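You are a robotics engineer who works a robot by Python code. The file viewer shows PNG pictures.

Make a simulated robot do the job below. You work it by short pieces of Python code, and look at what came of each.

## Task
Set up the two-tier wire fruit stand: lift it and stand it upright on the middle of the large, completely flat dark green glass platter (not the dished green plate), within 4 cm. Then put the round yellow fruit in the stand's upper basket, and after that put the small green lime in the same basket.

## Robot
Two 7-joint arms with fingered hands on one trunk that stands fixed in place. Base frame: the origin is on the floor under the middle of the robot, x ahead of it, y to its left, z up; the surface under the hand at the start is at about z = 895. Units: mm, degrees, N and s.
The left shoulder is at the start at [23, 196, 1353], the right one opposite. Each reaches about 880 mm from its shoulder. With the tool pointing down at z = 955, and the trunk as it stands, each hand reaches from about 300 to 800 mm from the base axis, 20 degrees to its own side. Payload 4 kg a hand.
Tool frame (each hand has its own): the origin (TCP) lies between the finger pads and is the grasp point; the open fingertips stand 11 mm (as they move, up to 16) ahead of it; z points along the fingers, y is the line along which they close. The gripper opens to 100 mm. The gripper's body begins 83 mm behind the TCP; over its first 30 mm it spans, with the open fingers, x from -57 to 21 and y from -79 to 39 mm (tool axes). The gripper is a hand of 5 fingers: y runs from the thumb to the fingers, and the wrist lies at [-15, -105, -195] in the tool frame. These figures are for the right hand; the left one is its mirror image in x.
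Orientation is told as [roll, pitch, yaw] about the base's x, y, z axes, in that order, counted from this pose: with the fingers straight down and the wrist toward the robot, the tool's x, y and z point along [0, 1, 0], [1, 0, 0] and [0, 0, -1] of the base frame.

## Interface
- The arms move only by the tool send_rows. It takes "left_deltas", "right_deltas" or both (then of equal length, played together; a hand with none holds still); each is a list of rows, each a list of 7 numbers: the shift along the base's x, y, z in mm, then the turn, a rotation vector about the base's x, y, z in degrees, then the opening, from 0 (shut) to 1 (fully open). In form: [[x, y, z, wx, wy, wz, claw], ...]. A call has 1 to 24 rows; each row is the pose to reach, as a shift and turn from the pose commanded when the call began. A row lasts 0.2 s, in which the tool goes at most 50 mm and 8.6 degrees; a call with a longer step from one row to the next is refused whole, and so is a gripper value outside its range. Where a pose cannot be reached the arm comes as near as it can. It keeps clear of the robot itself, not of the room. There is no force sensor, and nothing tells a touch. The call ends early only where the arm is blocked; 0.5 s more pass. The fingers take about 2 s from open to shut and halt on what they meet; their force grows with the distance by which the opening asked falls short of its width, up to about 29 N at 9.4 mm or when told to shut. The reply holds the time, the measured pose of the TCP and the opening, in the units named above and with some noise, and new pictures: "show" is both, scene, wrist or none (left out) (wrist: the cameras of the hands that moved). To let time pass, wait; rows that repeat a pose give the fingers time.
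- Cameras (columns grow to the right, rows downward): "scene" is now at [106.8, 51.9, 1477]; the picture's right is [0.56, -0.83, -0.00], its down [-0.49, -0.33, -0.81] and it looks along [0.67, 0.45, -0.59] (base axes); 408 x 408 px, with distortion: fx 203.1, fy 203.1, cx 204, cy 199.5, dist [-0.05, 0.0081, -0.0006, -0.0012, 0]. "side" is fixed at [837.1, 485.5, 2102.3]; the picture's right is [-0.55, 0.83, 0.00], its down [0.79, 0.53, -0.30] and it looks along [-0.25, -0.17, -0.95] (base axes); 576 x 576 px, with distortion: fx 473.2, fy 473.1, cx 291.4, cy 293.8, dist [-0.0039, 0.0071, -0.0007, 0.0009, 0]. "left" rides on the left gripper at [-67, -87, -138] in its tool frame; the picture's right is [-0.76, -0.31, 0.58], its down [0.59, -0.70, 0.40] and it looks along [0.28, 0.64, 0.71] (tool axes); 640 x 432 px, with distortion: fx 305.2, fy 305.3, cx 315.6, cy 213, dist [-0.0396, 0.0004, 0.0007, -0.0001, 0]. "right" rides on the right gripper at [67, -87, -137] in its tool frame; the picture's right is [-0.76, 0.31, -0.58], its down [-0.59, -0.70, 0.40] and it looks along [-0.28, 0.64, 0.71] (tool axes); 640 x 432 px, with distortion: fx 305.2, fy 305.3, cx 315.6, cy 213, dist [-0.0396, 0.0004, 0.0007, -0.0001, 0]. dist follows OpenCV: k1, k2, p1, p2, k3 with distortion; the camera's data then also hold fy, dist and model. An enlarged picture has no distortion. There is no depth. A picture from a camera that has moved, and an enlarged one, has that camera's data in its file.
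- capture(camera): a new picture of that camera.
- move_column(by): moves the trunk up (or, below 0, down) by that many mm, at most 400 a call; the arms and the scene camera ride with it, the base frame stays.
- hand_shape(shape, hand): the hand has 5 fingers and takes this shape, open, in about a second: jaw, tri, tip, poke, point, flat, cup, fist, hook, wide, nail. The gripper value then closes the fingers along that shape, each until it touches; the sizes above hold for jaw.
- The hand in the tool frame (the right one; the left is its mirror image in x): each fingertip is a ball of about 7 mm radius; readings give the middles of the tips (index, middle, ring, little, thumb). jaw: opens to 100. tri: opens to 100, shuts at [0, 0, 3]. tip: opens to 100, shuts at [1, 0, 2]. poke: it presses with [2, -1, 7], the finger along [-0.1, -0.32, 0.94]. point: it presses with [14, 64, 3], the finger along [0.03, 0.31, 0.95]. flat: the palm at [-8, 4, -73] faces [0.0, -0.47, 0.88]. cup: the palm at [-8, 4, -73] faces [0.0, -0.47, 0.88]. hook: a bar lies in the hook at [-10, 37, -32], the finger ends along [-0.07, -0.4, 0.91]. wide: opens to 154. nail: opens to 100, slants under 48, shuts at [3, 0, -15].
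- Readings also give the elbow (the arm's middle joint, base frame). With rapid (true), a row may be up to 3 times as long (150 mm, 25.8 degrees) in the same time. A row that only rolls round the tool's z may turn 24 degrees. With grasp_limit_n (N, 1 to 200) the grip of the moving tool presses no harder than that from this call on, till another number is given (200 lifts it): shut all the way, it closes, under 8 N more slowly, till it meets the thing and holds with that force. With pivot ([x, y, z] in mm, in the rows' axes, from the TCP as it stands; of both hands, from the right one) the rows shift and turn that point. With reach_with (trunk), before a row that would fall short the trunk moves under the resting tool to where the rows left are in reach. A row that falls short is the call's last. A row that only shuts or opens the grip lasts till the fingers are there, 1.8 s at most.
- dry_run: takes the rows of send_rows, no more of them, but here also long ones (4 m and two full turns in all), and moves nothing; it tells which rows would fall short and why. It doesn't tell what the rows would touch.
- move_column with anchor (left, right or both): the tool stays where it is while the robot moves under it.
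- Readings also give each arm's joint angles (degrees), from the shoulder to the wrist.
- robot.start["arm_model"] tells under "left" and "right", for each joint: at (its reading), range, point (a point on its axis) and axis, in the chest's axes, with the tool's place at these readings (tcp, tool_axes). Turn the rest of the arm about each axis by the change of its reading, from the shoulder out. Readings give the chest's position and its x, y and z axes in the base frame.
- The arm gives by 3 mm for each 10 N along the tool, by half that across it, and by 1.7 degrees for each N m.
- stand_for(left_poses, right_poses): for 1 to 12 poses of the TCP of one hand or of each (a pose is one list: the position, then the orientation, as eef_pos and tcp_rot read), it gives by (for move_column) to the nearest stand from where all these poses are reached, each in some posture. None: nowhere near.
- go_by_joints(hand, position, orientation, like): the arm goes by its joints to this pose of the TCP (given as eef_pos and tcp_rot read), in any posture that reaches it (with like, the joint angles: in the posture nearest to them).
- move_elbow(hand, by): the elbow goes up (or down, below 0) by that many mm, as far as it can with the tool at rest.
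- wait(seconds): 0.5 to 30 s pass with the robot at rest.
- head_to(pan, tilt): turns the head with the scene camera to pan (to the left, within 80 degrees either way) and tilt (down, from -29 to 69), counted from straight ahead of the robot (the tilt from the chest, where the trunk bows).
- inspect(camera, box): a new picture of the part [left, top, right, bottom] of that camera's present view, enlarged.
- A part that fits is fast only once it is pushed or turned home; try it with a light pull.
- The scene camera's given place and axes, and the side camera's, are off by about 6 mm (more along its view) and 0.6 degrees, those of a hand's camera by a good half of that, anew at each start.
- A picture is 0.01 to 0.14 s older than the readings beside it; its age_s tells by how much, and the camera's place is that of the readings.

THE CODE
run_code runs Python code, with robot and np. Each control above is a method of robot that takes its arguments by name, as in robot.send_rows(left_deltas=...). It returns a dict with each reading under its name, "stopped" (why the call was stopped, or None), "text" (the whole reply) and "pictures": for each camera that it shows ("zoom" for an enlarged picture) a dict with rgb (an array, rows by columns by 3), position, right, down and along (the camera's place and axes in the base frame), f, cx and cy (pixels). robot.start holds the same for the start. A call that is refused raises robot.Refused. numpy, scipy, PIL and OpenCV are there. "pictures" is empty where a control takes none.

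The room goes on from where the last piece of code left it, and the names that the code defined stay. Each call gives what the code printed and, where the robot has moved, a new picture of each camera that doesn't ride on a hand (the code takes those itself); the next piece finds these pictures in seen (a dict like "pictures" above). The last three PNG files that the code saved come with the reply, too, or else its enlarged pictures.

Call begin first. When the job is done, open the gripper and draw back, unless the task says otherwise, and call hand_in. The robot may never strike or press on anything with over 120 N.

Request:
begin()

```text
The code runs in /workdir/runs/start0.
t: 0.0
left_eef_pos: [413.9, 489.1, 1332.4]
left_tcp_rot: [0.0, 0.0, 0.1]
left_opening: 99.9
left_shape: jaw
left_fingertips: [[-6.0, 55.3, 0.6], [10.9, 57.3, 4.2], [27.5, 57.6, 0.3], [42.6, 53.9, -21.4], [0.1, -57.8, 3.1]]
left_joint angles: [10.2, 85.0, 26.1, 104.1, 85.3, -89.7, 12.0]
left_elbow: [53.5, 537.9, 1339.0]
right_eef_pos: [573.6, 58.4, 1293.5]
right_tcp_rot: [0.0, 0.1, 0.0]
right_opening: 99.9
right_shape: jaw
right_fingertips: [[5.7, 54.8, 0.2], [-11.2, 56.6, 4.6], [-28.2, 56.7, -1.1], [-42.8, 53.3, -21.1], [-0.3, -57.2, 3.7]]
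right_joint angles: [97.8, 12.8, -76.7, 86.0, -119.3, 93.3, -111.2]
right_elbow: [362.2, -242.7, 1401.0]
trunk travel left (down, up): [-550.0, 197.0]
chest position: [3.5, -0.2, 1353.5]
chest axes: [[0.9999, 0.0004, -0.0111], [-0.0004, 1.0, -0.0002], [0.0111, 0.0002, 0.9999]]
head pan, tilt: [34.0, 35.9]
at 0 s; pictures: scene, side
```

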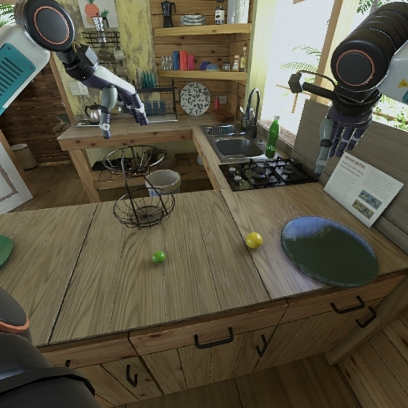

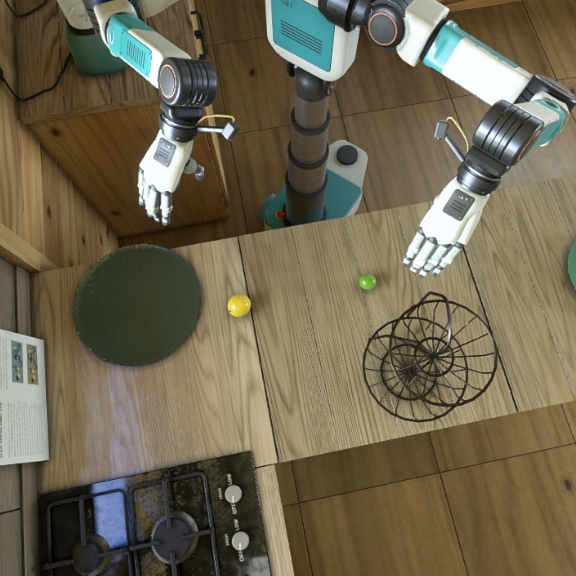

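```python
import numpy as np, cv2, json
from PIL import Image
print(robot.start.keys())
print(robot.start['arm_model'])
for k,v in robot.start['pictures'].items():
    print(k,{a:b for a,b in v.items() if a!='rgb'})
r=robot.inspect(camera='side',box=[340,270,520,450]); Z1=r['pictures']['zoom']
print({a:b for a,b in Z1.items() if a!='rgb'},Z1['rgb'].shape)
r=robot.inspect(camera='scene',box=[85,125,195,235]); Z2=r['pictures']['zoom']
print({a:b for a,b in Z2.items() if a!='rgb'},Z2['rgb'].shape)
r=robot.capture(camera='left'); L0=r['pictures']['left']
Image.fromarray(Z1['rgb']).save('a.png');Image.fromarray(Z2['rgb']).save('b.png');Image.fromarray(L0['rgb']).save('c.png')
```

```text
dict_keys(['stopped', 'text', 't', 'left_eef_pos', 'left_tcp_rot', 'left_opening', 'left_shape', 'left_fingertips', 'left_joint angles', 'left_elbow', 'right_eef_pos', 'right_tcp_rot', 'right_opening', 'right_shape', 'right_fingertips', 'right_joint angles', 'right_elbow', 'trunk travel left (down, up)', 'chest position', 'chest axes', 'head pan, tilt', 'pictures', 'arm_model'])
{'left': {'at': [10.16, 85.03, 26.09, 104.14, 85.32, -89.69, 11.98], 'range': [[-66.0, 170.0], [-23.0, 147.0], [-147.0, 147.0], [2.0, 144.0], [-164.0, 164.0], [-115.0, 115.0], [-172.0, 172.0]], 'point': [[19.5, 125.0, 0.3], [19.5, 195.9, 0.3], [21.1, 298.5, -8.4], [49.3, 539.0, -10.9], [134.6, 547.7, 51.1], [302.3, 503.2, 178.8], [335.9, 503.3, 135.2]], 'axis': [[0.0, -1.0, -0.0002], [0.9843, 0.0, 0.1767], [-0.0153, -0.9963, 0.0851], [0.591, -0.0776, -0.8029], [-0.7783, 0.2066, -0.5929], [-0.1629, -0.9784, -0.127], [-0.6105, -0.0011, 0.792]], 'slides': [False, False, False, False, False, False, False], 'tcp': [409.6, 488.5, -15.0], 'tool_axes': [[-0.0014, 1.0, 0.0003], [0.9999, 0.0014, 0.0109], [0.0109, 0.0003, -0.9999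]]}, 'right': {'at': [97.81, 12.82, -76.69, 85.96, -119.34, 93.3, -111.21], 'range': [[-66.0, 170.0], [-23.0, 147.0], [-147.0, 147.0], [2.0, 144.0], [-164.0, 164.0], [-115.0, 115.0], [-172.0, 172.0]], 'point': [[19.5, -125.5, 0.3], [19.5, -196.4, 0.3], [118.9, -219.3, 13.9], [356.6, -243.7, 53.7], [410.8, -158.1, 84.1], [464.7, 42.4, 141.5], [498.3, 42.4, 97.9]], 'axis': [[0.0, -1.0, -0.0002], [0.1362, 0.0002, -0.9907], [0.966, -0.2219, 0.1328], [-0.1831, -0.2246, 0.9571], [0.2501, 0.9309, 0.2663], [-0.739, 0.3613, -0.5686], [0.6101, 0.001, -0.7923]], 'slides': [False, False, False, False, False, False, False], 'tcp': [571.9, 57.6, -52.3], 'tool_axes': [[-0.0011, 1.0, 0.0004], [0.9999, 0.0011, 0.0105], [0.0105, 0.0004, -0.9999]]}}
scene {'position': array([ 106.8,   51.9, 1477. ]), 'right': array([ 5.593e-01, -8.290e-01, -1.000e-04]), 'down': array([-0.4867, -0.3283, -0.8095]), 'along': array([ 0.671 ,  0.4528, -0.5871]), 'f': 203.1, 'cx': 204.0, 'cy': 199.5, 'fy': 203.1, 'dist': array([-0.05  ,  0.0081, -0.0006, -0.0012,  0.    ]), 'model': 'radial', 'age_s': 0.088}
right {'position': array([ 488. ,  125.7, 1432. ]), 'right': array([ 0.3092, -0.7568,  0.5758]), 'down': array([-0.7028, -0.5897, -0.3978]), 'along': array([ 0.6407, -0.2817, -0.7142]), 'f': 305.2, 'cx': 315.6, 'cy': 213.0, 'fy': 305.3, 'dist': array([-0.0396,  0.0004,  0.0007, -0.0001,  0.    ]), 'model': 'radial', 'age_s': 0.072}
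left {'position': array([ 326.1,  423.1, 1471.3]), 'right': array([-0.306, -0.758, -0.576]), 'down': array([-0.7039,  0.5875, -0.3992]), 'along': array([ 0.641 ,  0.2833, -0.7133]), 'f': 305.2, 'cx': 315.6, 'cy': 213.0, 'fy': 305.3, 'dist': array([-0.0396,  0.0004,  0.0007, -0.0001,  0.    ]), 'model': 'radial', 'age_s': 0.079}
side {'position': array([ 837.1,  485.5, 2102.3]), 'right': array([-0.553 ,  0.8332,  0.    ]), 'down': array([ 0.7943,  0.5272, -0.3021]), 'along': array([-0.2517, -0.167 , -0.9533]), 'f': 473.2, 'cx': 291.4, 'cy': 293.8, 'fy': 473.1, 'dist': array([-0.0039,  0.0071, -0.0007,  0.0009,  0.    ]), 'model': 'radial', 'age_s': 0.066}
{'position': array([ 837.1,  485.5, 2102.3]), 'right': array([-0.553 ,  0.8332,  0.    ]), 'down': array([ 0.7943,  0.5272, -0.3021]), 'along': array([-0.2517, -0.167 , -0.9533]), 'f': 1513.2, 'cx': -155.1, 'cy': 76.0, 'age_s': 0.066} (576, 576, 3)
{'position': array([ 106.8,   51.9, 1477. ]), 'right': array([ 5.593e-01, -8.290e-01, -1.000e-04]), 'down': array([-0.4867, -0.3283, -0.8095]), 'along': array([ 0.671 ,  0.4528, -0.5871]), 'f': 736.9, 'cx': 440.5, 'cy': 276.3, 'age_s': 0.088} (408, 408, 3)
at 0 s; pictures: a.png, b.png, c.png
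```

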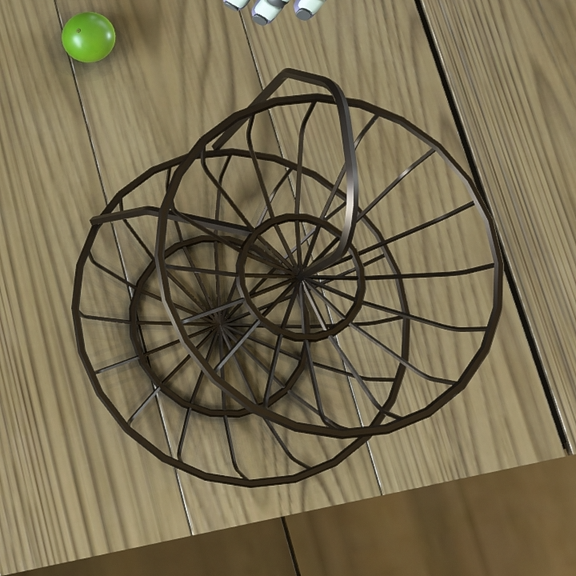

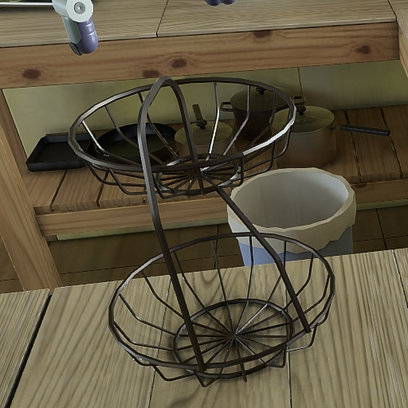

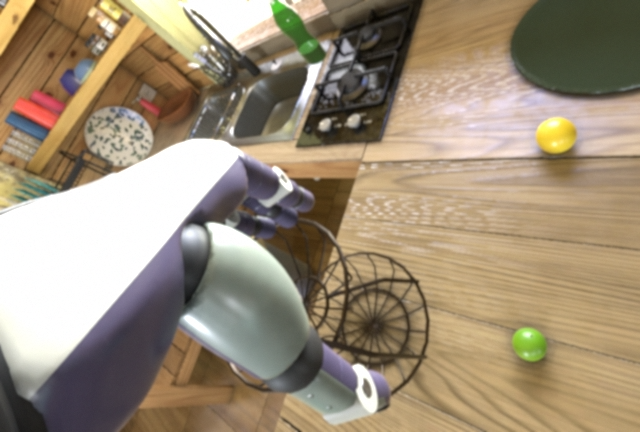

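```python
from scipy.spatial.transform import Rotation as Rot
def ray(c,u,v):
    if 'dist' in c and c.get('dist') is not None:
        K=np.array([[c['f'],0,c['cx']],[0,c.get('fy',c['f']),c['cy']],[0,0,1.]])
        x,y=cv2.undistortPoints(np.array([[[u,v]]],float),K,np.array(c['dist'],float))[0,0]
    else:
        x=(u-c['cx'])/c['f'];y=(v-c['cy'])/c['f']
    d=x*np.array(c['right'])+y*np.array(c['down'])+np.array(c['along'])
    return np.array(c['position'],float),d/np.linalg.norm(d)
def onz(c,u,v,z):
    p,d=ray(c,u,v);return p+d*(z-p[2])/d[2]
def proj(c,P):
    P=np.atleast_2d(P)-np.array(c['position'])
    X=np.stack([P@c['right'],P@c['down'],P@c['along']],1)
    K=np.array([[c['f'],0,c['cx']],[0,c.get('fy',c['f']),c['cy']],[0,0,1.]])
    d=np.array(c['dist'],float) if c.get('dist') is not None else np.zeros(5)
    return cv2.projectPoints(X,np.zeros(3),np.zeros(3),K,d)[0][:,0]
def tri(*obs):
    A=np.zeros((3,3));b=np.zeros(3);R=[]
    for c,u,v in obs:
        p,d=ray(c,u,v);M=np.eye(3)-np.outer(d,d);A+=M;b+=M@p;R.append((p,M))
    X=np.linalg.solve(A,b)
    return X.round(1),[round(float(np.linalg.norm(M@(X-p))),1) for p,M in R]
S0=robot.start['pictures']['side'];C0=robot.start['pictures']['scene'];R0=robot.start['pictures']['right']
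print('lemon',tri((S0,239,306),(C0,254,240),(L0,556,135)))
print('lime',tri((S0,367,282),(C0,158.5,257),(L0,530,344)))
print('base ctr',tri((Z1,221,324),(Z2,234,338),(L0,375,325)))
print('upper ctr',tri((Z1,300,274),(Z2,195,170)))
print('arch top',tri((Z1,345,150),(Z2,163,80)))
for p in [(74,305),(201,300),(140,244),(135,366)]: print(onz(S0,*p,905))
Image.fromarray(R0['rgb']).save('a.png')
r=robot.inspect(camera='left',box=[220,200,450,420]);Z3=r['pictures']['zoom'];Image.fromarray(Z3['rgb']).save('b.png')
r=robot.inspect(camera='side',box=[50,220,270,390]);Z4=r['pictures']['zoom'];Image.fromarray(Z4['rgb']).save('c.png')
```

```text
lemon (array([624.9, 182. , 927.5]), [5.3, 3.8, 8.0])
lime (array([380.8, 424. , 915.9]), [5.2, 4.5, 8.6])
base ctr (array([523.2, 635.5, 893. ]), [3.0, 4.7, 6.6])
upper ctr (array([ 526.1,  636.9, 1121.9]), [1.0, 1.0])
arch top (array([ 486. ,  603.6, 1238.2]), [2.4, 2.4])
[ 864.23012608 -185.00995682  905.        ]
[667.56217657  86.06817795 905.        ]
[ 631.56988634 -150.33825812  905.        ]
[900.34988275  51.59767109 905.        ]
at 0 s; pictures: a.png, b.png, c.png
```

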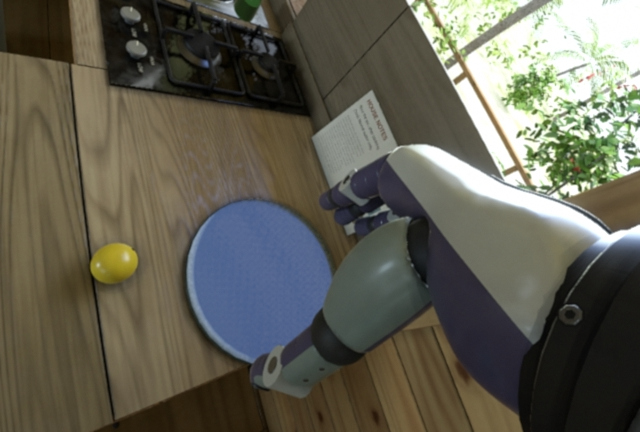

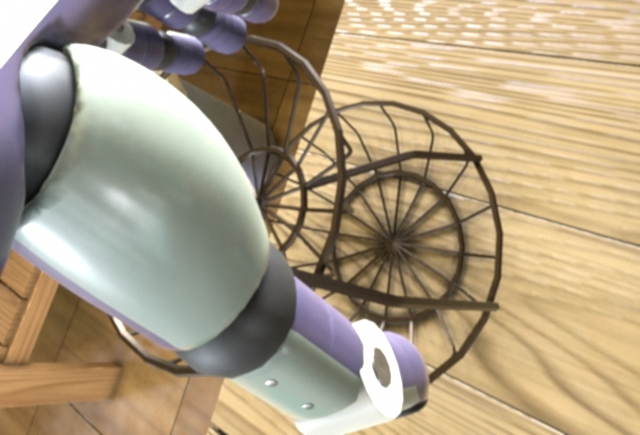

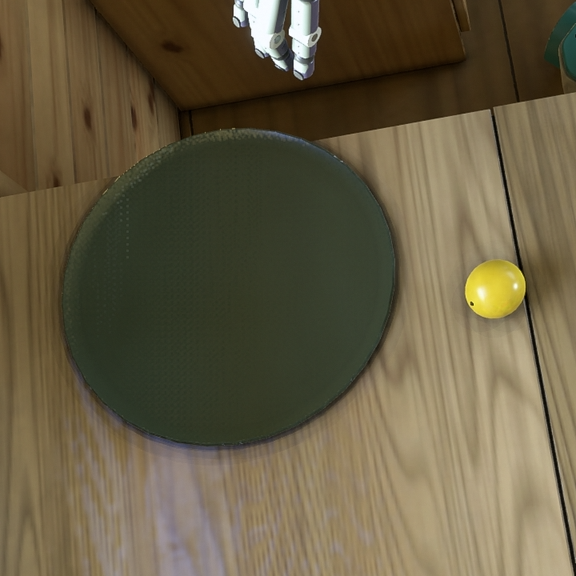

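```python
r=robot.head_to(pan=60,tilt=35);C1=r['pictures']['scene']
print(proj(C1,[[524,636,895],[524,636,1240]]))
Image.fromarray(C1['rgb']).resize((816,816),Image.LANCZOS).save('a.png')
def zoom(cam,P,half,c=None):
    c=c or robot.capture(camera=cam)['pictures'][cam]
    u,v=proj(c,P)[0]
    h,w=c['rgb'].shape[:2]
    hw=half*w/h
    u=min(max(u,hw),w-hw);v=min(max(v,half),h-half)
    return robot.inspect(camera=cam,box=[int(u-hw),int(v-half),int(u+hw),int(v+half)])['pictures']['zoom']
def save(c,name,s=1):
    im=Image.fromarray(c['rgb'])
    if s!=1: im=im.resize((int(im.width*s),int(im.height*s)),Image.LANCZOS)
    im.save(name)
Z5=zoom('scene',[524,636,1160],40);save(Z5,'b.png',2)
Z6=zoom('scene',[524,636,980],40);save(Z6,'c.png',2)
```

```text
[[228.34867842 216.04509086]
 [234.92956248 140.54490901]]
at 1 s; pictures: scene, side, a.png, b.png, c.png
```

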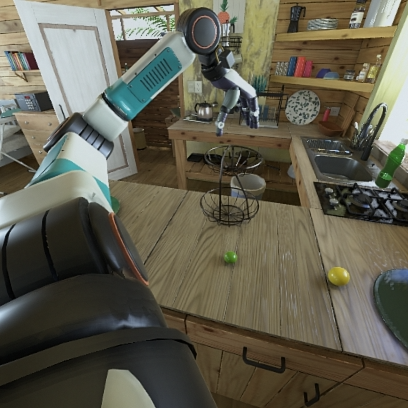

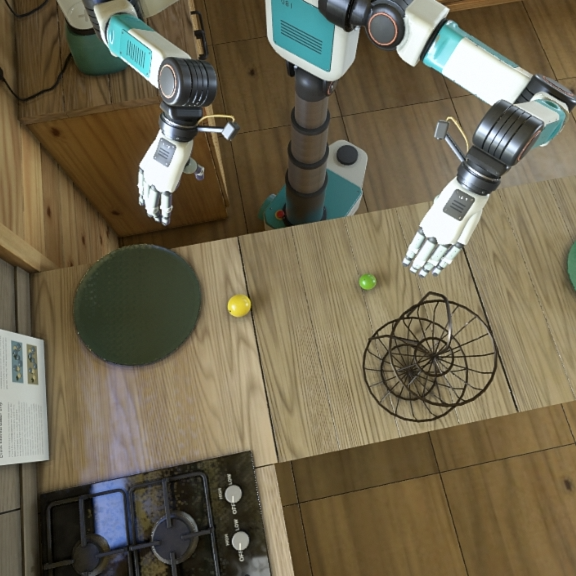

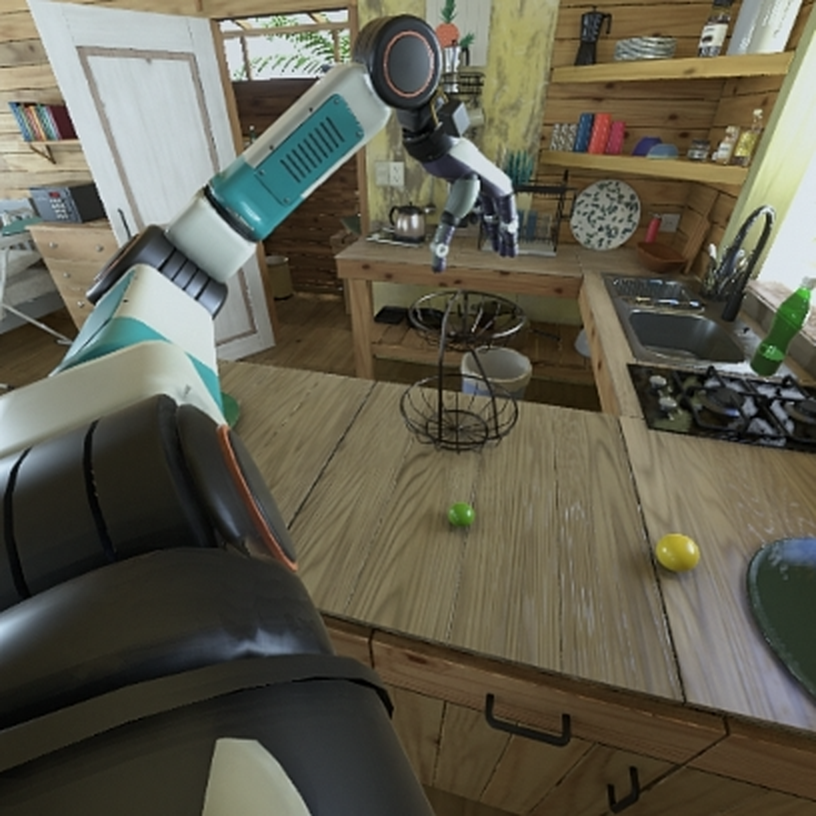

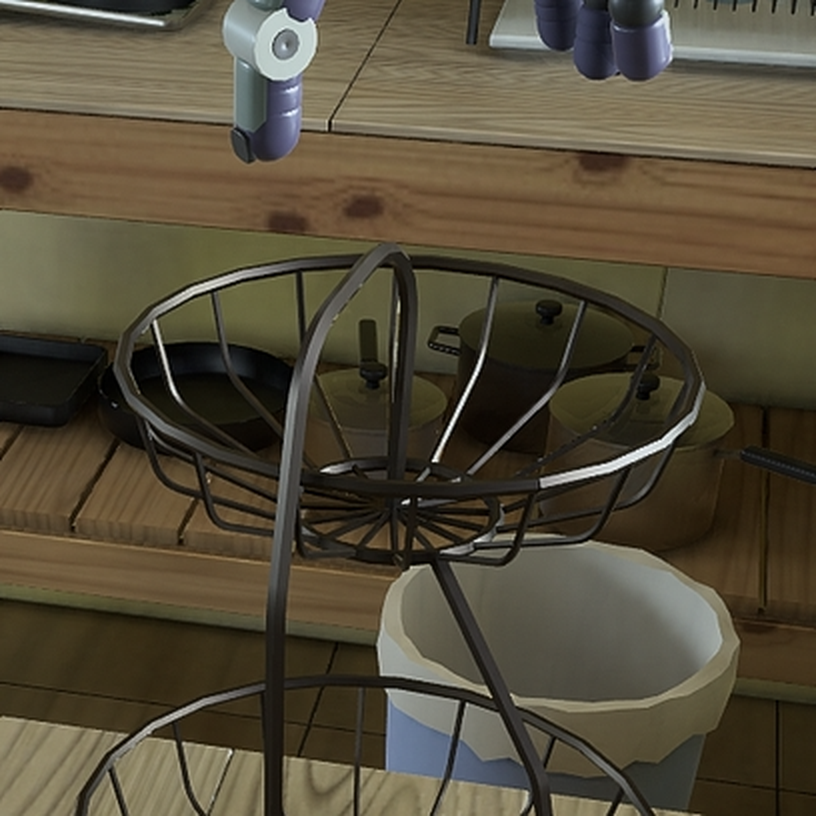

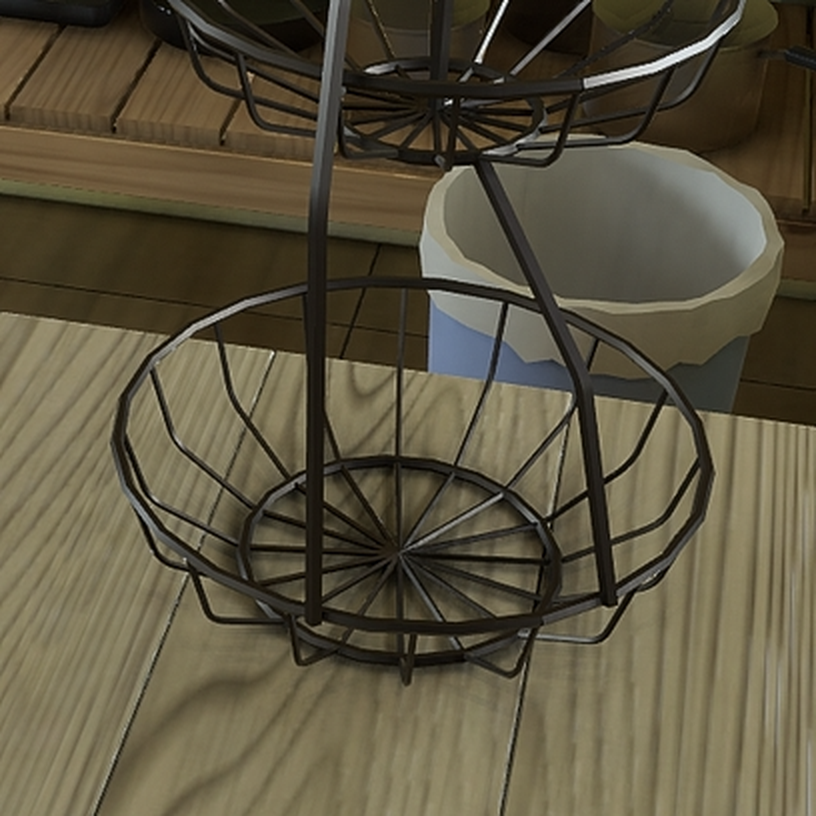

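```python
Z7=robot.inspect(camera='side',box=[385,285,485,385])['pictures']['zoom'];save(Z7,'a.png',1.5)
RB=np.array([[0,1,0],[1,0,0],[0,0,-1.]]).T
def RM(rpy): return Rot.from_euler('xyz',rpy,degrees=True).as_matrix()@RB
def RPY(R): return Rot.from_matrix(R@RB.T).as_euler('xyz',degrees=True)
CAM={'left':(np.array([-67,-87,-138.]),np.array([[-0.76,-0.31,0.58],[0.59,-0.70,0.40],[0.28,0.64,0.71]])),
     'right':(np.array([67,-87,-137.]),np.array([[-0.76,0.31,-0.58],[-0.59,-0.70,0.40],[-0.28,0.64,0.71]]))}
st=r
print(r['text'])
d=robot.dry_run(right_deltas=[[0,150,0,0,0,0,1],[0,150,0,0,0,60,1],[0,150,0,0,0,90,1]]);print(d['text'])
```

```text
t: 1.3
left_eef_pos: [413.9, 489.1, 1332.5]
left_tcp_rot: [0.0, 0.0, 0.1]
left_opening: 99.9
left_shape: jaw
left_fingertips: [[-6.0, 55.3, 0.6], [10.9, 57.3, 4.2], [27.5, 57.6, 0.3], [42.6, 53.9, -21.4], [0.1, -57.8, 3.1]]
left_joint angles: [10.2, 85.0, 26.1, 104.1, 85.3, -89.7, 12.0]
left_elbow: [53.5, 537.9, 1339.0]
right_eef_pos: [573.6, 58.4, 1293.5]
right_tcp_rot: [0.0, 0.1, 0.0]
right_opening: 99.9
right_shape: jaw
right_fingertips: [[5.7, 54.8, 0.2], [-11.2, 56.6, 4.6], [-28.2, 56.7, -1.1], [-42.8, 53.3, -21.1], [-0.3, -57.2, 3.7]]
right_joint angles: [97.8, 12.8, -76.7, 86.0, -119.3, 93.3, -111.2]
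right_elbow: [362.2, -242.7, 1401.0]
trunk travel left (down, up): [-550.0, 197.0]
chest position: [3.5, -0.2, 1353.5]
chest axes: [[0.9999, 0.0004, -0.0111], [-0.0004, 1.0, -0.0002], [0.0111, 0.0002, 0.9999]]
head pan, tilt: [60.0, 34.9]
right hand would fall short: row 2, 3 (row 2: joint 7 at its end (1 is at the shoulder); short by 0.0 mm and 5.0 degrees; another posture of the arm reaches the last pose; with reach_with the robot looks for a place from which the rows are in reach)
right fingertips at the last pose, as now bent (base frame): [[569.0, 263.0, 1294.0], [586.0, 265.0, 1290.0], [603.0, 265.0, 1294.0], [618.0, 261.0, 1315.0], [575.0, 150.0, 1291.0]]
at 1 s; pictures: scene, side, a.png
```

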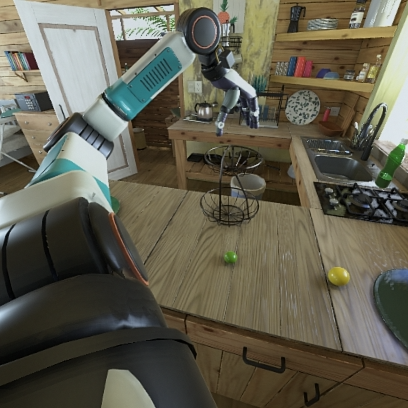

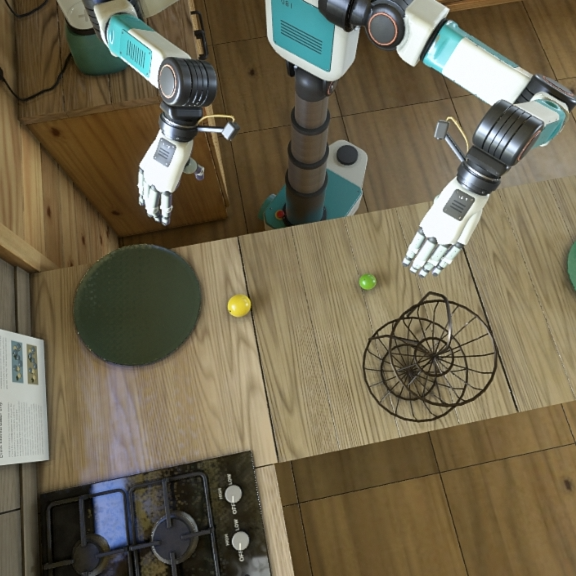

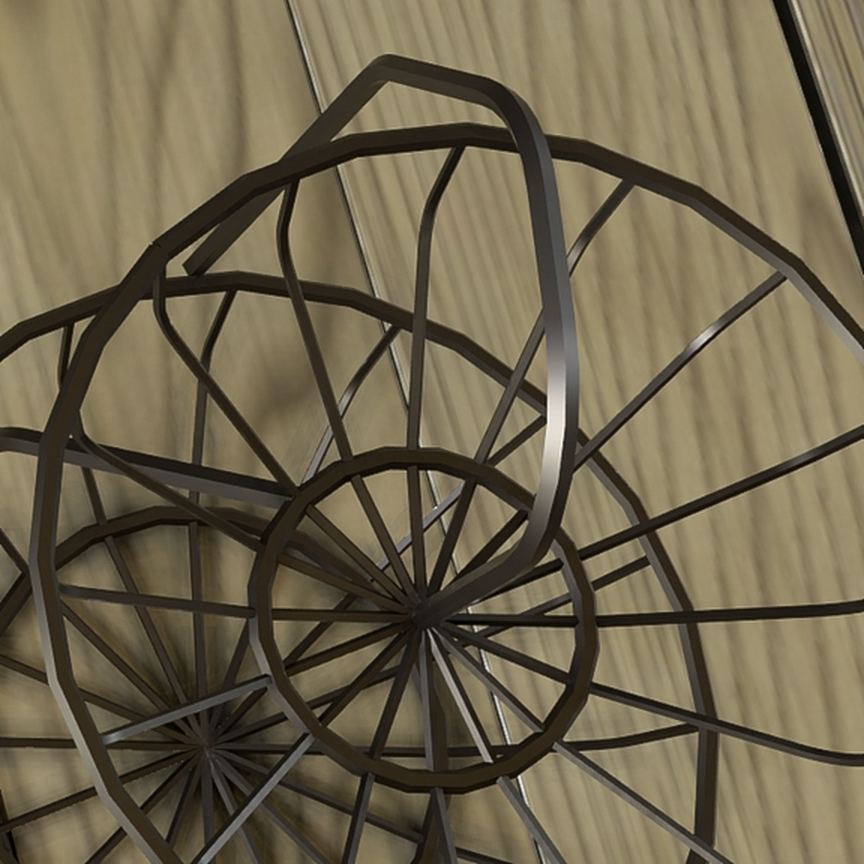

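```python
A=tri((Z7,192/1.5,268/1.5),(Z6,314/2,622/2));print('attach',A)
print('bend',tri((Z7,385/1.5,68/1.5),(Z6,318/2,215/2)))
print('bend2',tri((Z7,500/1.5,95/1.5),(Z5,298/2,385/2)))
print('ctr',tri((Z7,424/1.5,618/1.5),(Z5,396/2,513/2)))
print('basectr',tri((Z7,205/1.5,748/1.5),(Z6,399/2,552/2)))
c0=np.array([526.,637]);a=A[0][:2];dirv=(a-c0)/np.linalg.norm(a-c0);n=np.array([-dirv[1],dirv[0],0]);print(dirv,np.degrees(np.arctan2(dirv[1],dirv[0])))
for u,v in [(192,268),(385,68),(500,95),(535,160),(555,260),(565,370),(560,460),(540,545),(490,585),(424,618)]:
    p,d=ray(Z7,u/1.5,v/1.5);t=((np.r_[c0,0]-p)@n)/(d@n);X=p+t*d;print(X.round(),((X[:2]-c0)@dirv).round(),(proj(Z5,X)*2).round())
from scipy.optimize import least_squares
def fitring(obs,x0):
    def res(x):
        out=[]
        for c,pts in obs:
            for u,v in pts:
                P=onz(c,u,v,x[2]);out.append(np.linalg.norm(P[:2]-x[:2])-x[3])
        return out
    s=least_squares(res,x0);return s.x.round(1),np.abs(s.fun).max().round(1)
print('upper rim',fitring([(Z1,[(315,99),(497,265),(350,434),(160,262),(200,143),(455,385),(440,147)]),(Z5,np.array([(120,365),(400,260),(697,400),(400,490),(600,298),(200,455),(200,280)])/2)],[526,637,1170,110]))
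print('lower rim',fitring([(Z1,[(76,305),(245,484),(407,320),(230,152),(130,432),(355,448)]),(Z6,np.array([(117,440),(390,283),(708,465),(410,628),(600,335),(200,570)])/2)],[526,637,970,110]))
print('base ring',fitring([(Z1,[(133,320),(225,414),(306,340),(215,240)]),(Z6,np.array([(243,550),(400,461),(560,565),(400,660)])/2)],[526,637,900,60]))
```

```text
attach (array([425.1, 559. , 965. ]), [1.4, 1.4])
bend (array([ 418.5,  561.9, 1142.1]), [0.9, 0.9])
bend2 (array([ 438.2,  582.4, 1210.2]), [2.1, 2.1])
ctr (array([ 526.5,  638.7, 1117.8]), [0.6, 0.6])
basectr (array([526.9, 638.1, 901.6]), [1.9, 1.9])
[-0.79116428 -0.6116037 ] -142.29444839192155
[424. 558. 960.] 129.0 [[ 274. 1033.]]
[ 426.  560. 1159.] 126.0 [[304. 568.]]
[ 450.  578. 1233.] 96.0 [[346. 316.]]
[ 466.  590. 1248.] 76.0 [[367. 252.]]
[ 484.  604. 1249.] 53.0 [[387. 225.]]
[ 502.  618. 1243.] 30.0 [[405. 220.]]
[ 516.  629. 1230.] 13.0 [[415. 241.]]
[ 527.  638. 1209.] -1.0 [[421. 287.]]
[ 529.  639. 1171.] -3.0 [[413. 383.]]
[ 527.  638. 1119.] -2.0 [[401. 511.]]
upper rim (array([ 525.2,  639. , 1179.6,  105.3]), np.float64(5.8))
lower rim (array([526.5, 638.6, 964.7, 124.6]), np.float64(2.3))
base ring (array([527.3, 637.7, 900.9,  69.2]), np.float64(2.3))
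at 1 s; pictures: none, as the robot has not moved
```

```python
poly=np.array([(274,690),(280,570),(298,385),(320,320),(355,275),(385,250),(403,258),(408,310),(402,400),(396,513)])/2
pp=np.concatenate([np.linspace(poly[i],poly[i+1],60) for i in range(len(poly)-1)])
for u,v in [(385,68),(500,95),(535,160),(555,260),(565,370),(560,460),(540,545),(490,585),(424,618)]:
    res=[(tri((Z7,u/1.5,v/1.5),(Z5,*q))) for q in pp[::3]]
    e=np.array([x[1][0] for x in res])
    idx=[i for i in range(1,len(e)-1) if e[i]<=e[i-1] and e[i]<e[i+1] and e[i]<3]
    print((u,v),[(res[i][0].tolist(),e[i]) for i in idx])

cmd={}
def sync(r,hands=('left','right')):
    for h in hands: cmd[h]=[np.array(r[h+'_eef_pos'],float),RM(r[h+'_tcp_rot']),cmd[h][2] if h in cmd else 1.0]
sync(st)
def plan(h,p=None,R=None,g=None,step=40,ang=7,n=None,start=None):
    p0,R0_,g0=start or cmd[h]
    p=p0 if p is None else np.array(p,float);R=R0_ if R is None else (RM(R) if np.shape(R)==(3,) else R);g=g0 if g is None else g
    rv=Rot.from_matrix(R@R0_.T).as_rotvec(degrees=True)
    n=n or int(max(1,np.ceil(np.linalg.norm(p-p0)/step),np.ceil(np.linalg.norm(rv)/ang)))
    return [(p0+(p-p0)*k/n,Rot.from_rotvec(rv*k/n,degrees=True).as_matrix()@R0_,g) for k in range(1,n+1)]
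def rows(h,poses):
    p0,R0_,_=cmd[h]
    return [[*map(float,p-p0),*map(float,Rot.from_matrix(R@R0_.T).as_rotvec(degrees=True)),float(g)] for p,R,g in poses]
def brief(r,h): print(h,'t',r['t'],r[h+'_eef_pos'],r[h+'_tcp_rot'],'open',r[h+'_opening'],'J',r[h+'_joint angles'],'elbow',r[h+'_elbow'],'STOP' if r['stopped'] else '',r['stopped'] or '')
def play(h,poses,**kw):
    global st
    for i in range(0,len(poses),24):
        ch=poses[i:i+24]
        st=robot.send_rows(**{h+'_deltas':rows(h,ch)},**kw)
        cmd[h]=list(ch[-1])
        err=np.linalg.norm(np.array(st[h+'_eef_pos'])-cmd[h][0]);ea=np.degrees(Rot.from_matrix(RM(st[h+'_tcp_rot'])@cmd[h][1].T).magnitude())
        if st['stopped'] or err>8 or ea>4:
            print('!!! err',err,ea,st['text'])
            if st['stopped']: sync(st,[h])
            raise RuntimeError('short')
    brief(st,h);return st
def move(h,p=None,R=None,g=None,step=40,ang=7,n=None,**kw): return play(h,plan(h,p,R,g,step,ang,n),**kw)
def dry(h,*wps):
    poses=[];s=cmd[h]
    for p,R in wps:
        poses+=plan(h,p,R,None,step=100,ang=25,start=s);s=poses[-1]
    print(robot.dry_run(**{h+'_deltas':rows(h,poses)})['text'])
def cap(c): return robot.capture(camera=c)['pictures'][c]
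dry('left',([560,470,1330],[0,0,60]))
dry('left',([620,470,1300],[0,0,100]))
dry('right',([620,330,1250],[30,-20,40]))
```

```text
(385, 68) [([418.0, 561.5, 1139.5], np.float64(0.0)), ([456.2, 554.6, 1227.3], np.float64(0.1))]
(500, 95) [([435.3, 582.1, 1199.9], np.float64(0.1)), ([439.1, 582.2, 1212.2], np.float64(2.2)), ([440.3, 582.1, 1215.3], np.float64(2.4)), ([441.5, 581.9, 1218.4], np.float64(2.6)), ([443.1, 581.6, 1222.5], np.float64(2.9)), ([458.3, 576.5, 1251.2], np.float64(0.1))]
(535, 160) [([445.7, 596.0, 1202.1], np.float64(0.1)), ([447.4, 595.8, 1207.2], np.float64(0.7)), ([449.0, 595.4, 1211.5], np.float64(1.0)), ([450.6, 595.1, 1215.7], np.float64(1.3)), ([451.8, 594.9, 1218.9], np.float64(1.5)), ([453.4, 594.6, 1223.1], np.float64(1.8)), ([462.6, 591.1, 1240.7], np.float64(0.1))]
(555, 260) [([457.6, 613.2, 1186.1], np.float64(0.1)), ([461.4, 612.7, 1198.6], np.float64(1.9)), ([462.9, 612.3, 1203.0], np.float64(2.2)), ([464.5, 611.9, 1207.4], np.float64(2.5)), ([466.1, 611.5, 1211.8], np.float64(2.8)), ([478.6, 606.0, 1236.4], np.float64(0.1))]
(565, 370) [([470.0, 631.2, 1161.7], np.float64(0.3)), ([497.8, 620.0, 1232.4], np.float64(0.1))]
(560, 460) [([478.8, 645.3, 1131.0], np.float64(0.1)), ([512.5, 630.3, 1222.4], np.float64(0.1))]
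(540, 545) [([486.1, 657.8, 1090.9], np.float64(0.1)), ([523.5, 639.5, 1198.4], np.float64(0.1))]
(490, 585) [([487.6, 659.4, 1047.7], np.float64(0.1)), ([525.5, 640.5, 1162.0], np.float64(0.1))]
(424, 618) []
every row is in reach
left fingertips at the last pose, as now bent (base frame): [[592.0, 514.0, 1331.0], [578.0, 524.0, 1327.0], [564.0, 534.0, 1331.0], [549.0, 537.0, 1352.0], [530.0, 419.0, 1328.0]]
every row is in reach
left fingertips at the last pose, as now bent (base frame): [[616.0, 525.0, 1301.0], [599.0, 524.0, 1297.0], [582.0, 522.0, 1301.0], [568.0, 514.0, 1322.0], [629.0, 412.0, 1298.0]]
right hand would fall short: row 3 (row 3: joint 7 at its end (1 is at the shoulder); short by 7.0 mm and 1.0 degrees; another posture of the arm reaches the last pose; with reach_with the robot looks for a place from which the rows are in reach)
right fingertips at the last pose, as now bent (base frame): [[657.0, 366.0, 1273.0], [670.0, 360.0, 1262.0], [682.0, 348.0, 1257.0], [691.0, 326.0, 1266.0], [579.0, 296.0, 1228.0]]
at 1 s; pictures: scene, side
```

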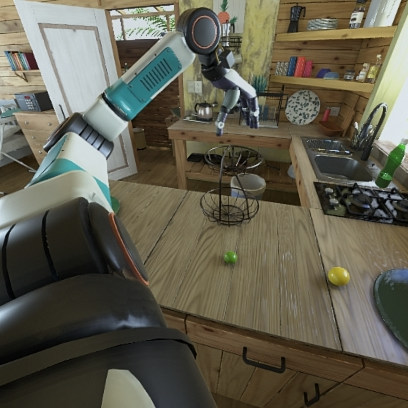

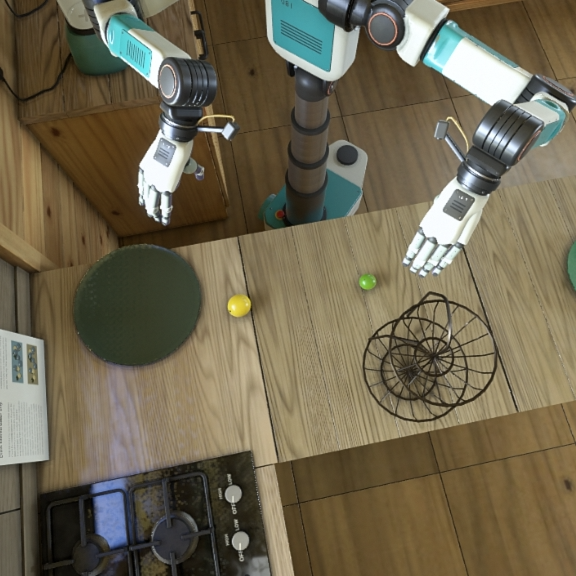

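```python
dry('left',([330,600,1335],[0,0,-5]),([370,760,1320],[0,0,-10]))
move('left',[330,600,1335],[0,0,-5]);move('left',[370,760,1320],[0,0,-10])
L1=cap('left');save(L1,'a.png',1.5)
Z8=zoom('left',[500,620,1190],85,L1);save(Z8,'b.png',1.5)
```

```text
every row is in reach
left fingertips at the last pose, as now bent (base frame): [[422.0, 744.0, 1321.0], [427.0, 761.0, 1317.0], [431.0, 777.0, 1321.0], [429.0, 793.0, 1342.0], [312.0, 770.0, 1318.0]]
left t 2.7 [331.9, 597.1, 1336.3] [-0.3, -0.2, -4.9] open 99.9 J [7.4, 73.3, 50.3, 91.5, 78.5, -109.3, -14.6] elbow [52.4, 532.5, 1282.8]  
left t 5.4 [369.9, 756.8, 1319.1] [0.2, -0.2, -10.3] open 99.9 J [-44.9, 109.7, 51.0, 16.4, 124.6, -89.0, -65.1] elbow [133.7, 511.0, 1438.5]
at 5 s; pictures: scene, side, a.png, b.png
```

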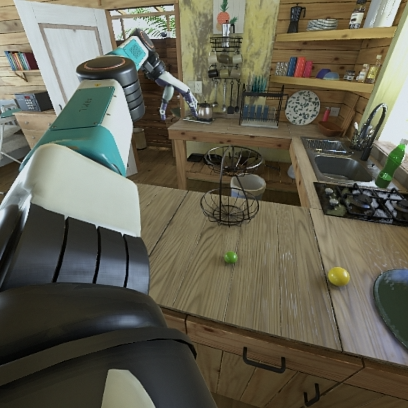

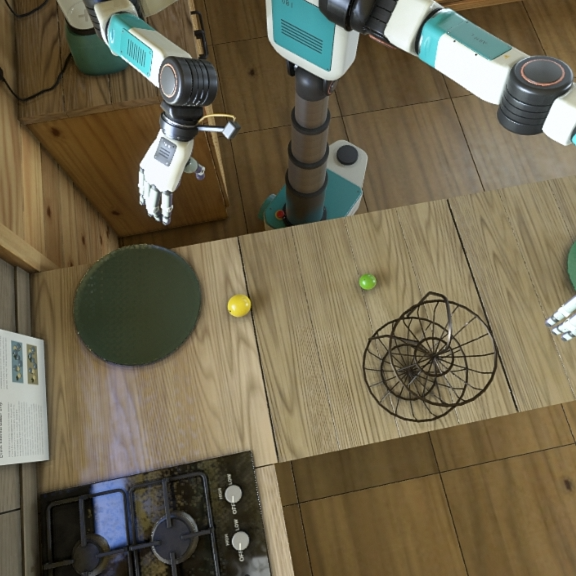

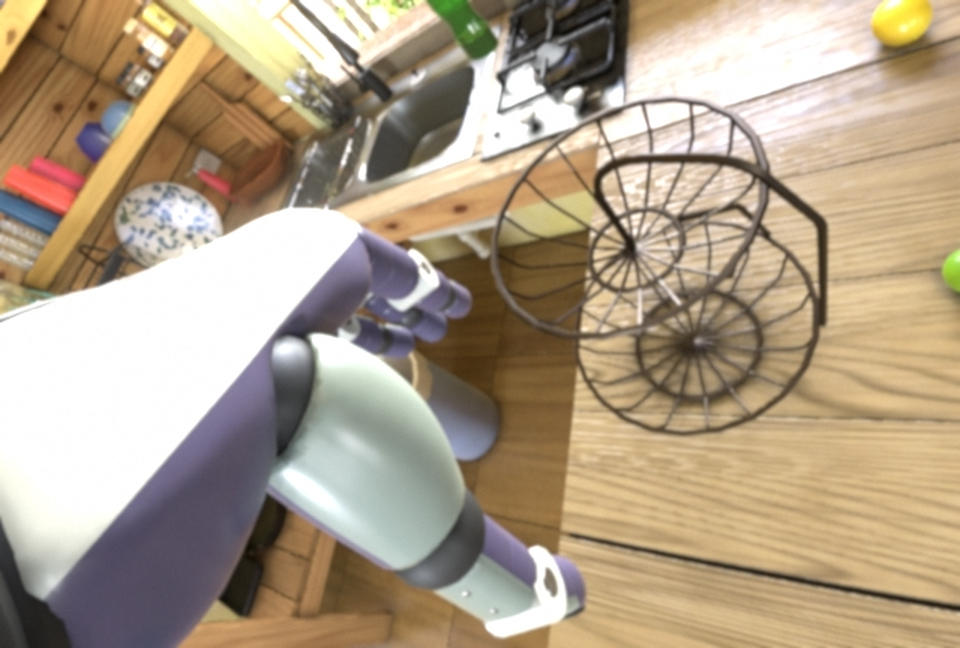

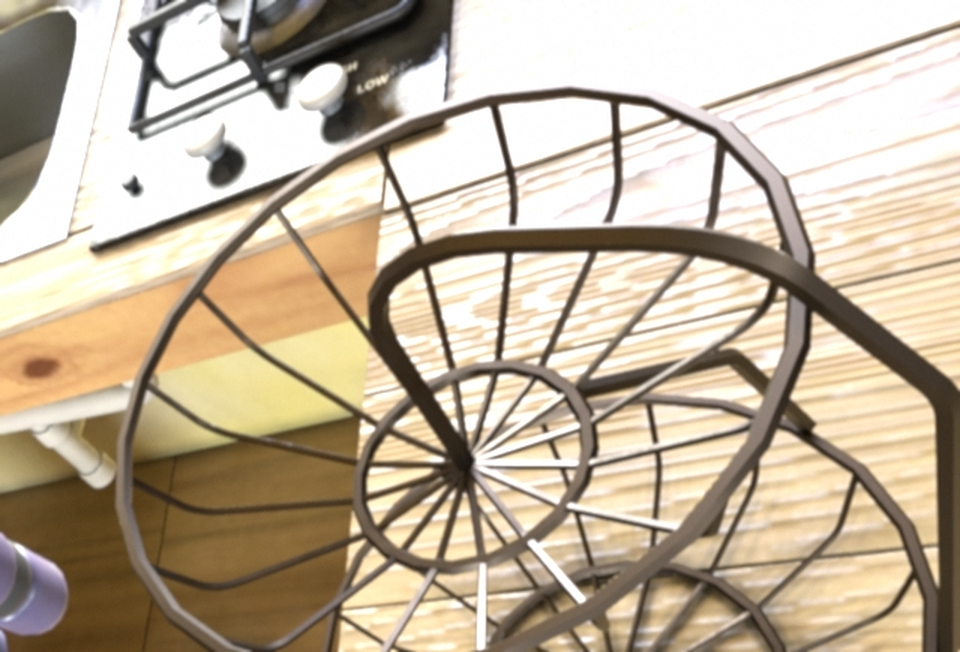

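```python
def dens(poly,n=30):
    poly=np.array(poly,float);return np.concatenate([np.linspace(poly[i],poly[i+1],n) for i in range(len(poly)-1)])
p8=dens(np.array([(950,400),(790,272),(700,242),(600,238),(500,240),(435,249),(395,272),(378,300),(384,335),(465,465)])/1.5)
p7=dens(np.array([(385,68),(500,95),(535,160),(555,260),(565,370),(560,460),(540,545),(490,585),(424,618)])/1.5)
p5=dens(np.array([(274,690),(280,570),(298,385),(320,320),(355,275),(385,252),(403,258),(408,310),(402,400),(396,513)])/2)
print('ctr',tri((Z8,465/1.5,465/1.5),(Z7,424/1.5,618/1.5),(Z5,396/2,513/2)))
print('bend',tri((Z8,950/1.5,400/1.5),(Z7,385/1.5,68/1.5)))
arch=[]
for q in np.array([(950,400),(790,272),(700,242),(600,238),(500,240),(435,249),(395,272),(378,300),(384,335),(420,395),(465,465)])/1.5:
    p,d=ray(Z8,*q);ts=np.arange(230,480,0.5);X=p+ts[:,None]*d
    e7=np.linalg.norm(proj(Z7,X)[:,None]-p7[None],axis=2).min(1)*900/Z7['f']
    e5=np.linalg.norm(proj(Z5,X)[:,None]-p5[None],axis=2).min(1)*720/Z5['f']
    i=np.argmin(e7**2+e5**2);arch.append(X[i]);print((q*1.5).round(),X[i].round(1),e7[i].round(1),e5[i].round(1),'r',np.linalg.norm(X[i][:2]-[526,638]).round())
arch=np.array(arch)
print('wire mm',24/1.5*310/Z8['f'])
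```

```text
ctr (array([ 524.5,  636.8, 1117.4]), [3.6, 2.6, 1.9])
bend (array([ 414. ,  557.6, 1137.1]), [4.9, 4.9])
[950. 400.] [ 411.6  553.3 1137.4] 8.8 0.5 r 142.0
[790. 272.] [ 432.8  572.7 1202.3] 5.7 4.0 r 114.0
[700. 242.] [ 444.2  584.  1220.6] 2.5 3.0 r 98.0
[600. 238.] [ 459.8  596.7 1228.9] 1.8 1.4 r 78.0
[500. 240.] [ 479.4  609.2 1232.5] 0.9 0.9 r 55.0
[435. 249.] [ 494.3  618.5 1232. ] 0.5 0.9 r 37.0
[395. 272.] [ 507.3  626.  1223.8] 1.2 1.6 r 22.0
[378. 300.] [ 514.   631.8 1214.2] 1.0 1.0 r 13.0
[384. 335.] [ 517.3  634.8 1198.6] 2.9 2.1 r 9.0
[420. 395.] [ 523.3  633.9 1159.8] 6.6 2.3 r 5.0
[465. 465.] [ 520.7  634.8 1118.2] 5.7 3.1 r 6.0
wire mm 6.639892904953146
at 5 s; pictures: none, as the robot has not moved
```

```python
# platter outline from several views
print(fitring([(Z4,[(63,300),(240,130),(396,270),(215,446),(110,188),(345,165),(350,385),(105,408)]),(C0,[(281,240),(312,216),(378,268),(345,287),(300,268),(350,228)]),(R0,[(186,275),(250,199),(215,340),(310,230)])],[765,-50,905,168]))
for ph in (10,20,30):
    print('phi',ph)
    dry('left',([330,600,1335],[0,0,-5]),([450,500,1335],[0,0,40]),([494,580,1320],[0,-ph,123]),([494,618,1228],[0,-ph,123]),([494,618,1290],[0,-ph,123]),([640,300,1290],[0,-ph,60]),([760,-15,1290],[0,-ph,0]),([760,-15,1240],[0,-ph,0]))
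```

```text
(array([764.8, -47. , 910.5, 164.3]), np.float64(20.2))
phi 10
left hand would fall short: row 15, 16, 17, 18, 19 (row 15: joint 1, 2 at its end (1 is at the shoulder); short by 47.0 mm and 9.0 degrees; the last pose is in reach with the trunk moved by -200.0 mm; with reach_with the robot looks for a place from which the rows are in reach)
left fingertips at the last pose, as now bent (base frame): [[813.0, -21.0, 1250.0], [816.0, -4.0, 1247.0], [816.0, 13.0, 1251.0], [809.0, 28.0, 1271.0], [703.0, -15.0, 1228.0]]
phi 20
left hand would fall short: row 15, 16, 17, 18, 19 (row 15: joint 1, 2 at its end (1 is at the shoulder); short by 54.0 mm and 10.0 degrees; the last pose is in reach with the trunk moved by 150.0 mm; with reach_with the robot looks for a place from which the rows are in reach)
left fingertips at the last pose, as now bent (base frame): [[811.0, -21.0, 1260.0], [814.0, -4.0, 1257.0], [814.0, 13.0, 1261.0], [803.0, 28.0, 1279.0], [706.0, -15.0, 1218.0]]
phi 30
left hand would fall short: row 15, 16, 17, 18, 19 (row 15: joint 1, 2 at its end (1 is at the shoulder); short by 75.0 mm and 13.0 degrees; the last pose is in reach with the trunk moved by 100.0 mm; with reach_with the robot looks for a place from which the rows are in reach)
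left fingertips at the last pose, as now bent (base frame): [[807.0, -21.0, 1268.0], [811.0, -4.0, 1266.0], [810.0, 13.0, 1270.0], [796.0, 28.0, 1286.0], [711.0, -15.0, 1209.0]]
at 5 s; pictures: scene, side
```

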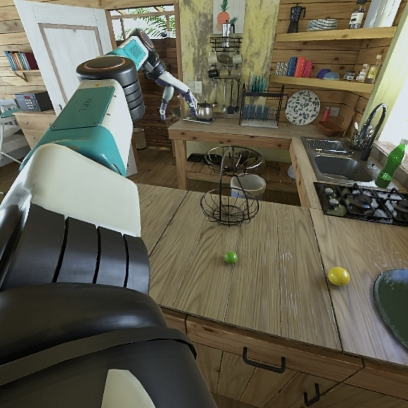

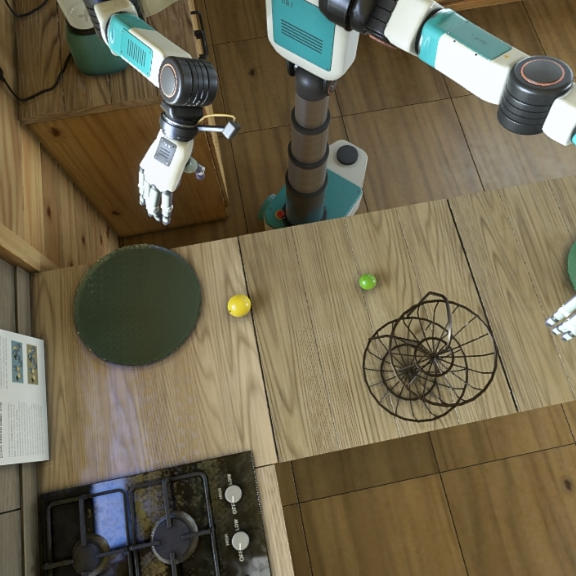

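```python
AM=robot.start['arm_model']
def chest(r=None):
    r=r or st
    return np.array(r['chest position']),np.array(r['chest axes']).T
def fk(h,q,ch=None,full=False):
    m=AM[h];cp,cR=ch or chest()
    R=np.eye(3);t=np.zeros(3);pts=[]
    for i in range(7):
        a=np.array(m['axis'][i]);a=a/np.linalg.norm(a);p=np.array(m['point'][i])
        pts.append(cp+cR@(R@p+t))
        Ri=Rot.from_rotvec(a*np.radians(q[i]-m['at'][i])).as_matrix()
        t=t+R@(p-Ri@p);R=R@Ri
    P=cp+cR@(R@np.array(m['tcp'])+t);Rt=cR@R@np.array(m['tool_axes']).T
    return (P,Rt,np.array(pts)) if full else (P,Rt)
P,Rt,pts=fk('left',st['left_joint angles'],full=True);print(P,RPY(Rt),pts.round())
def ik(h,p,R,q0,ch=None,w=0.02,marg=4):
    rg=np.array(AM[h]['range']);lo=rg[:,0]+marg;hi=rg[:,1]-marg
    q0=np.clip(q0,lo+.1,hi-.1)
    def res(q):
        P,Rt=fk(h,q,ch);return np.r_[P-p,5*Rot.from_matrix(Rt@R.T).as_rotvec(degrees=True),w*(q-q0)]
    s=least_squares(res,q0,bounds=(lo,hi),max_nfev=60)
    return s.x,np.linalg.norm(s.fun[:6])
rng=np.random.default_rng(0)
def allik(h,p,R,n=25,ch=None):
    rg=np.array(AM[h]['range']);out=[]
    for k in range(n):
        q,e=ik(h,np.array(p,float),R,rng.uniform(rg[:,0],rg[:,1]),ch)
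        if e<1: out.append(q)
    return sorted(out,key=lambda q:q[2])
import time;t0=time.time()
for nm,p,R in [('grip',[494,618,1228],[0,-20,123]),('dest',[760,-15,1240],[0,-20,10])]:
    print(nm)
    for q in allik('left',p,RM(R),20): print(q.round(),fk('left',q,full=True)[2][3].round())
print(time.time()-t0)
```

```text
[ 369.6236226   757.59177943 1319.42067118] [  0.25725572  -0.17541575 -10.33495896] [[  23.  126. 1354.]
 [  23.  197. 1354.]
 [  48.  294. 1378.]
 [ 135.  512. 1436.]
 [ 160.  612. 1461.]
 [ 268.  790. 1514.]
 [ 301.  785. 1470.]]
grip
[ 115.   46. -139.   55.   73. -106.  119.] [ 262.  432. 1435.]
[ 110.   49. -126.   55.   63. -111.  117.] [ 257.  442. 1416.]
[ 110.   49. -126.   55.   63. -111.  117.] [ 257.  442. 1416.]
[ 110.   49. -126.   55.   63. -111.  117.] [ 257.  442. 1416.]
[  64.   24.   12.   55.  117.  111. -114.] [ 314.  342. 1240.]
[  64.   24.   12.   55.  117.  111. -114.] [ 314.  342. 1240.]
[-58. 143.  15.  55. -86.  95. -59.] [ 277.  397. 1471.]
[  66.   17.   25.   55.  -78. -104.   64.] [ 329.  311. 1245.]
[  66.   17.   25.   55.  102.  104. -116.] [ 329.  311. 1245.]
[-62. 137.  31.  55. -99. 102. -60.] [ 266.  421. 1450.]
[  72.    9.   45.   55.   81.   93. -117.] [ 349.  271. 1268.]
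[  74.    7.   50.   55. -105.  -90.   64.] [ 353.  261. 1278.]
[  85.    1.   73.   55. -128.  -78.   70.] [ 364.  234. 1327.]
[  87.    1.   78.   55.   47.   77. -109.] [ 365.  232. 1337.]
[  91.    0.   86.   55. -142.  -74.   74.] [ 366.  229. 1357.]
[109.   5. 125.  55.  -8.  68. -84.] [ 350.  254. 1446.]
[113.   9. 134.  55. 160. -69. 101.] [ 341.  270. 1463.]
[116.  12. 142.  55. 150. -71. 106.] [ 334.  285. 1474.]
dest
[ 106.    1. -117.   54. -118.   56. -100.] [ 357.  178. 1434.]
[ 104.    3. -111.   54.   57.  -58.   78.] [ 361.  184. 1421.]
[ 95.   4. -91.  54.  41. -66.  71.] [ 367.  193. 1377.]
[ 86.   3. -73.  54.  27. -71.  63.] [ 367.  187. 1334.]
[  82.    2.  -64.   54. -160.   73. -121.] [ 365.  180. 1317.]
[ 74.  -5. -42.  54.   1. -75.  47.] [ 355.  148. 1275.]
[ 68. -14. -21.  54. -17. -73.  35.] [ 339.  104. 1252.]
[  66.  -19.  -10.   54.  154.   71. -151.] [ 330.   80. 1248.]
5.14581036567688
at 5 s; pictures: none, as the robot has not moved
```

```python
im=Z4['rgb'].astype(int)
mask=((im[...,1]>=im[...,0]+2)&(im.sum(2)<330)).astype(np.uint8)
mask=cv2.morphologyEx(mask,cv2.MORPH_CLOSE,np.ones((7,7)));mask=cv2.morphologyEx(mask,cv2.MORPH_OPEN,np.ones((7,7)))
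cs,_=cv2.findContours(mask,cv2.RETR_EXTERNAL,cv2.CHAIN_APPROX_NONE);cn=max(cs,key=cv2.contourArea)[:,0]
for z in (900,910,920):
    Pz=np.array([onz(Z4,u,v,z)[:2] for u,v in cn[::5]],np.float32);print(z,cv2.fitEllipse(Pz))
for nm,c,pts in [('R0',R0,[(186,275),(250,199),(215,340),(310,230),(200,225),(195,315),(245,361),(280,205)]),('C0',C0,[(281,240),(312,216),(378,268),(345,287),(300,268),(350,228)])]:
    print(nm,np.array([onz(c,u,v,910)[:2] for u,v in pts]).round().tolist())
print([onz(S0,u,v,895).round().tolist() for u,v in [(20,120),(160,95),(95,60),(0,330),(45,340),(48,460)]])
r=robot.head_to(pan=-40,tilt=30);C2=r['pictures']['scene'];save(C2,'a.png',2)
```

```text
900 ((766.1511840820312, -51.747901916503906), (332.28021240234375, 334.5333251953125), 54.4606819152832)
910 ((766.7412719726562, -47.27939987182617), (329.5165100097656, 331.7508850097656), 54.460575103759766)
920 ((767.3313598632812, -42.8109016418457), (326.7528076171875, 328.96844482421875), 54.46085739135742)
R0 [[671.0, 86.0], [874.0, 67.0], [606.0, -9.0], [904.0, -84.0], [760.0, 117.0], [624.0, 39.0], [600.0, -71.0], [910.0, 5.0]]
C0 [[702.0, 104.0], [916.0, 32.0], [757.0, -211.0], [619.0, -122.0], [613.0, 13.0], [924.0, -116.0]]
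[[513.0, -717.0, 895.0], [206.0, -421.0, 895.0], [215.0, -676.0, 895.0], [1023.0, -307.0, 895.0], [978.0, -190.0, 895.0], [1194.0, 17.0, 895.0]]
at 8 s; pictures: scene, side, a.png
```

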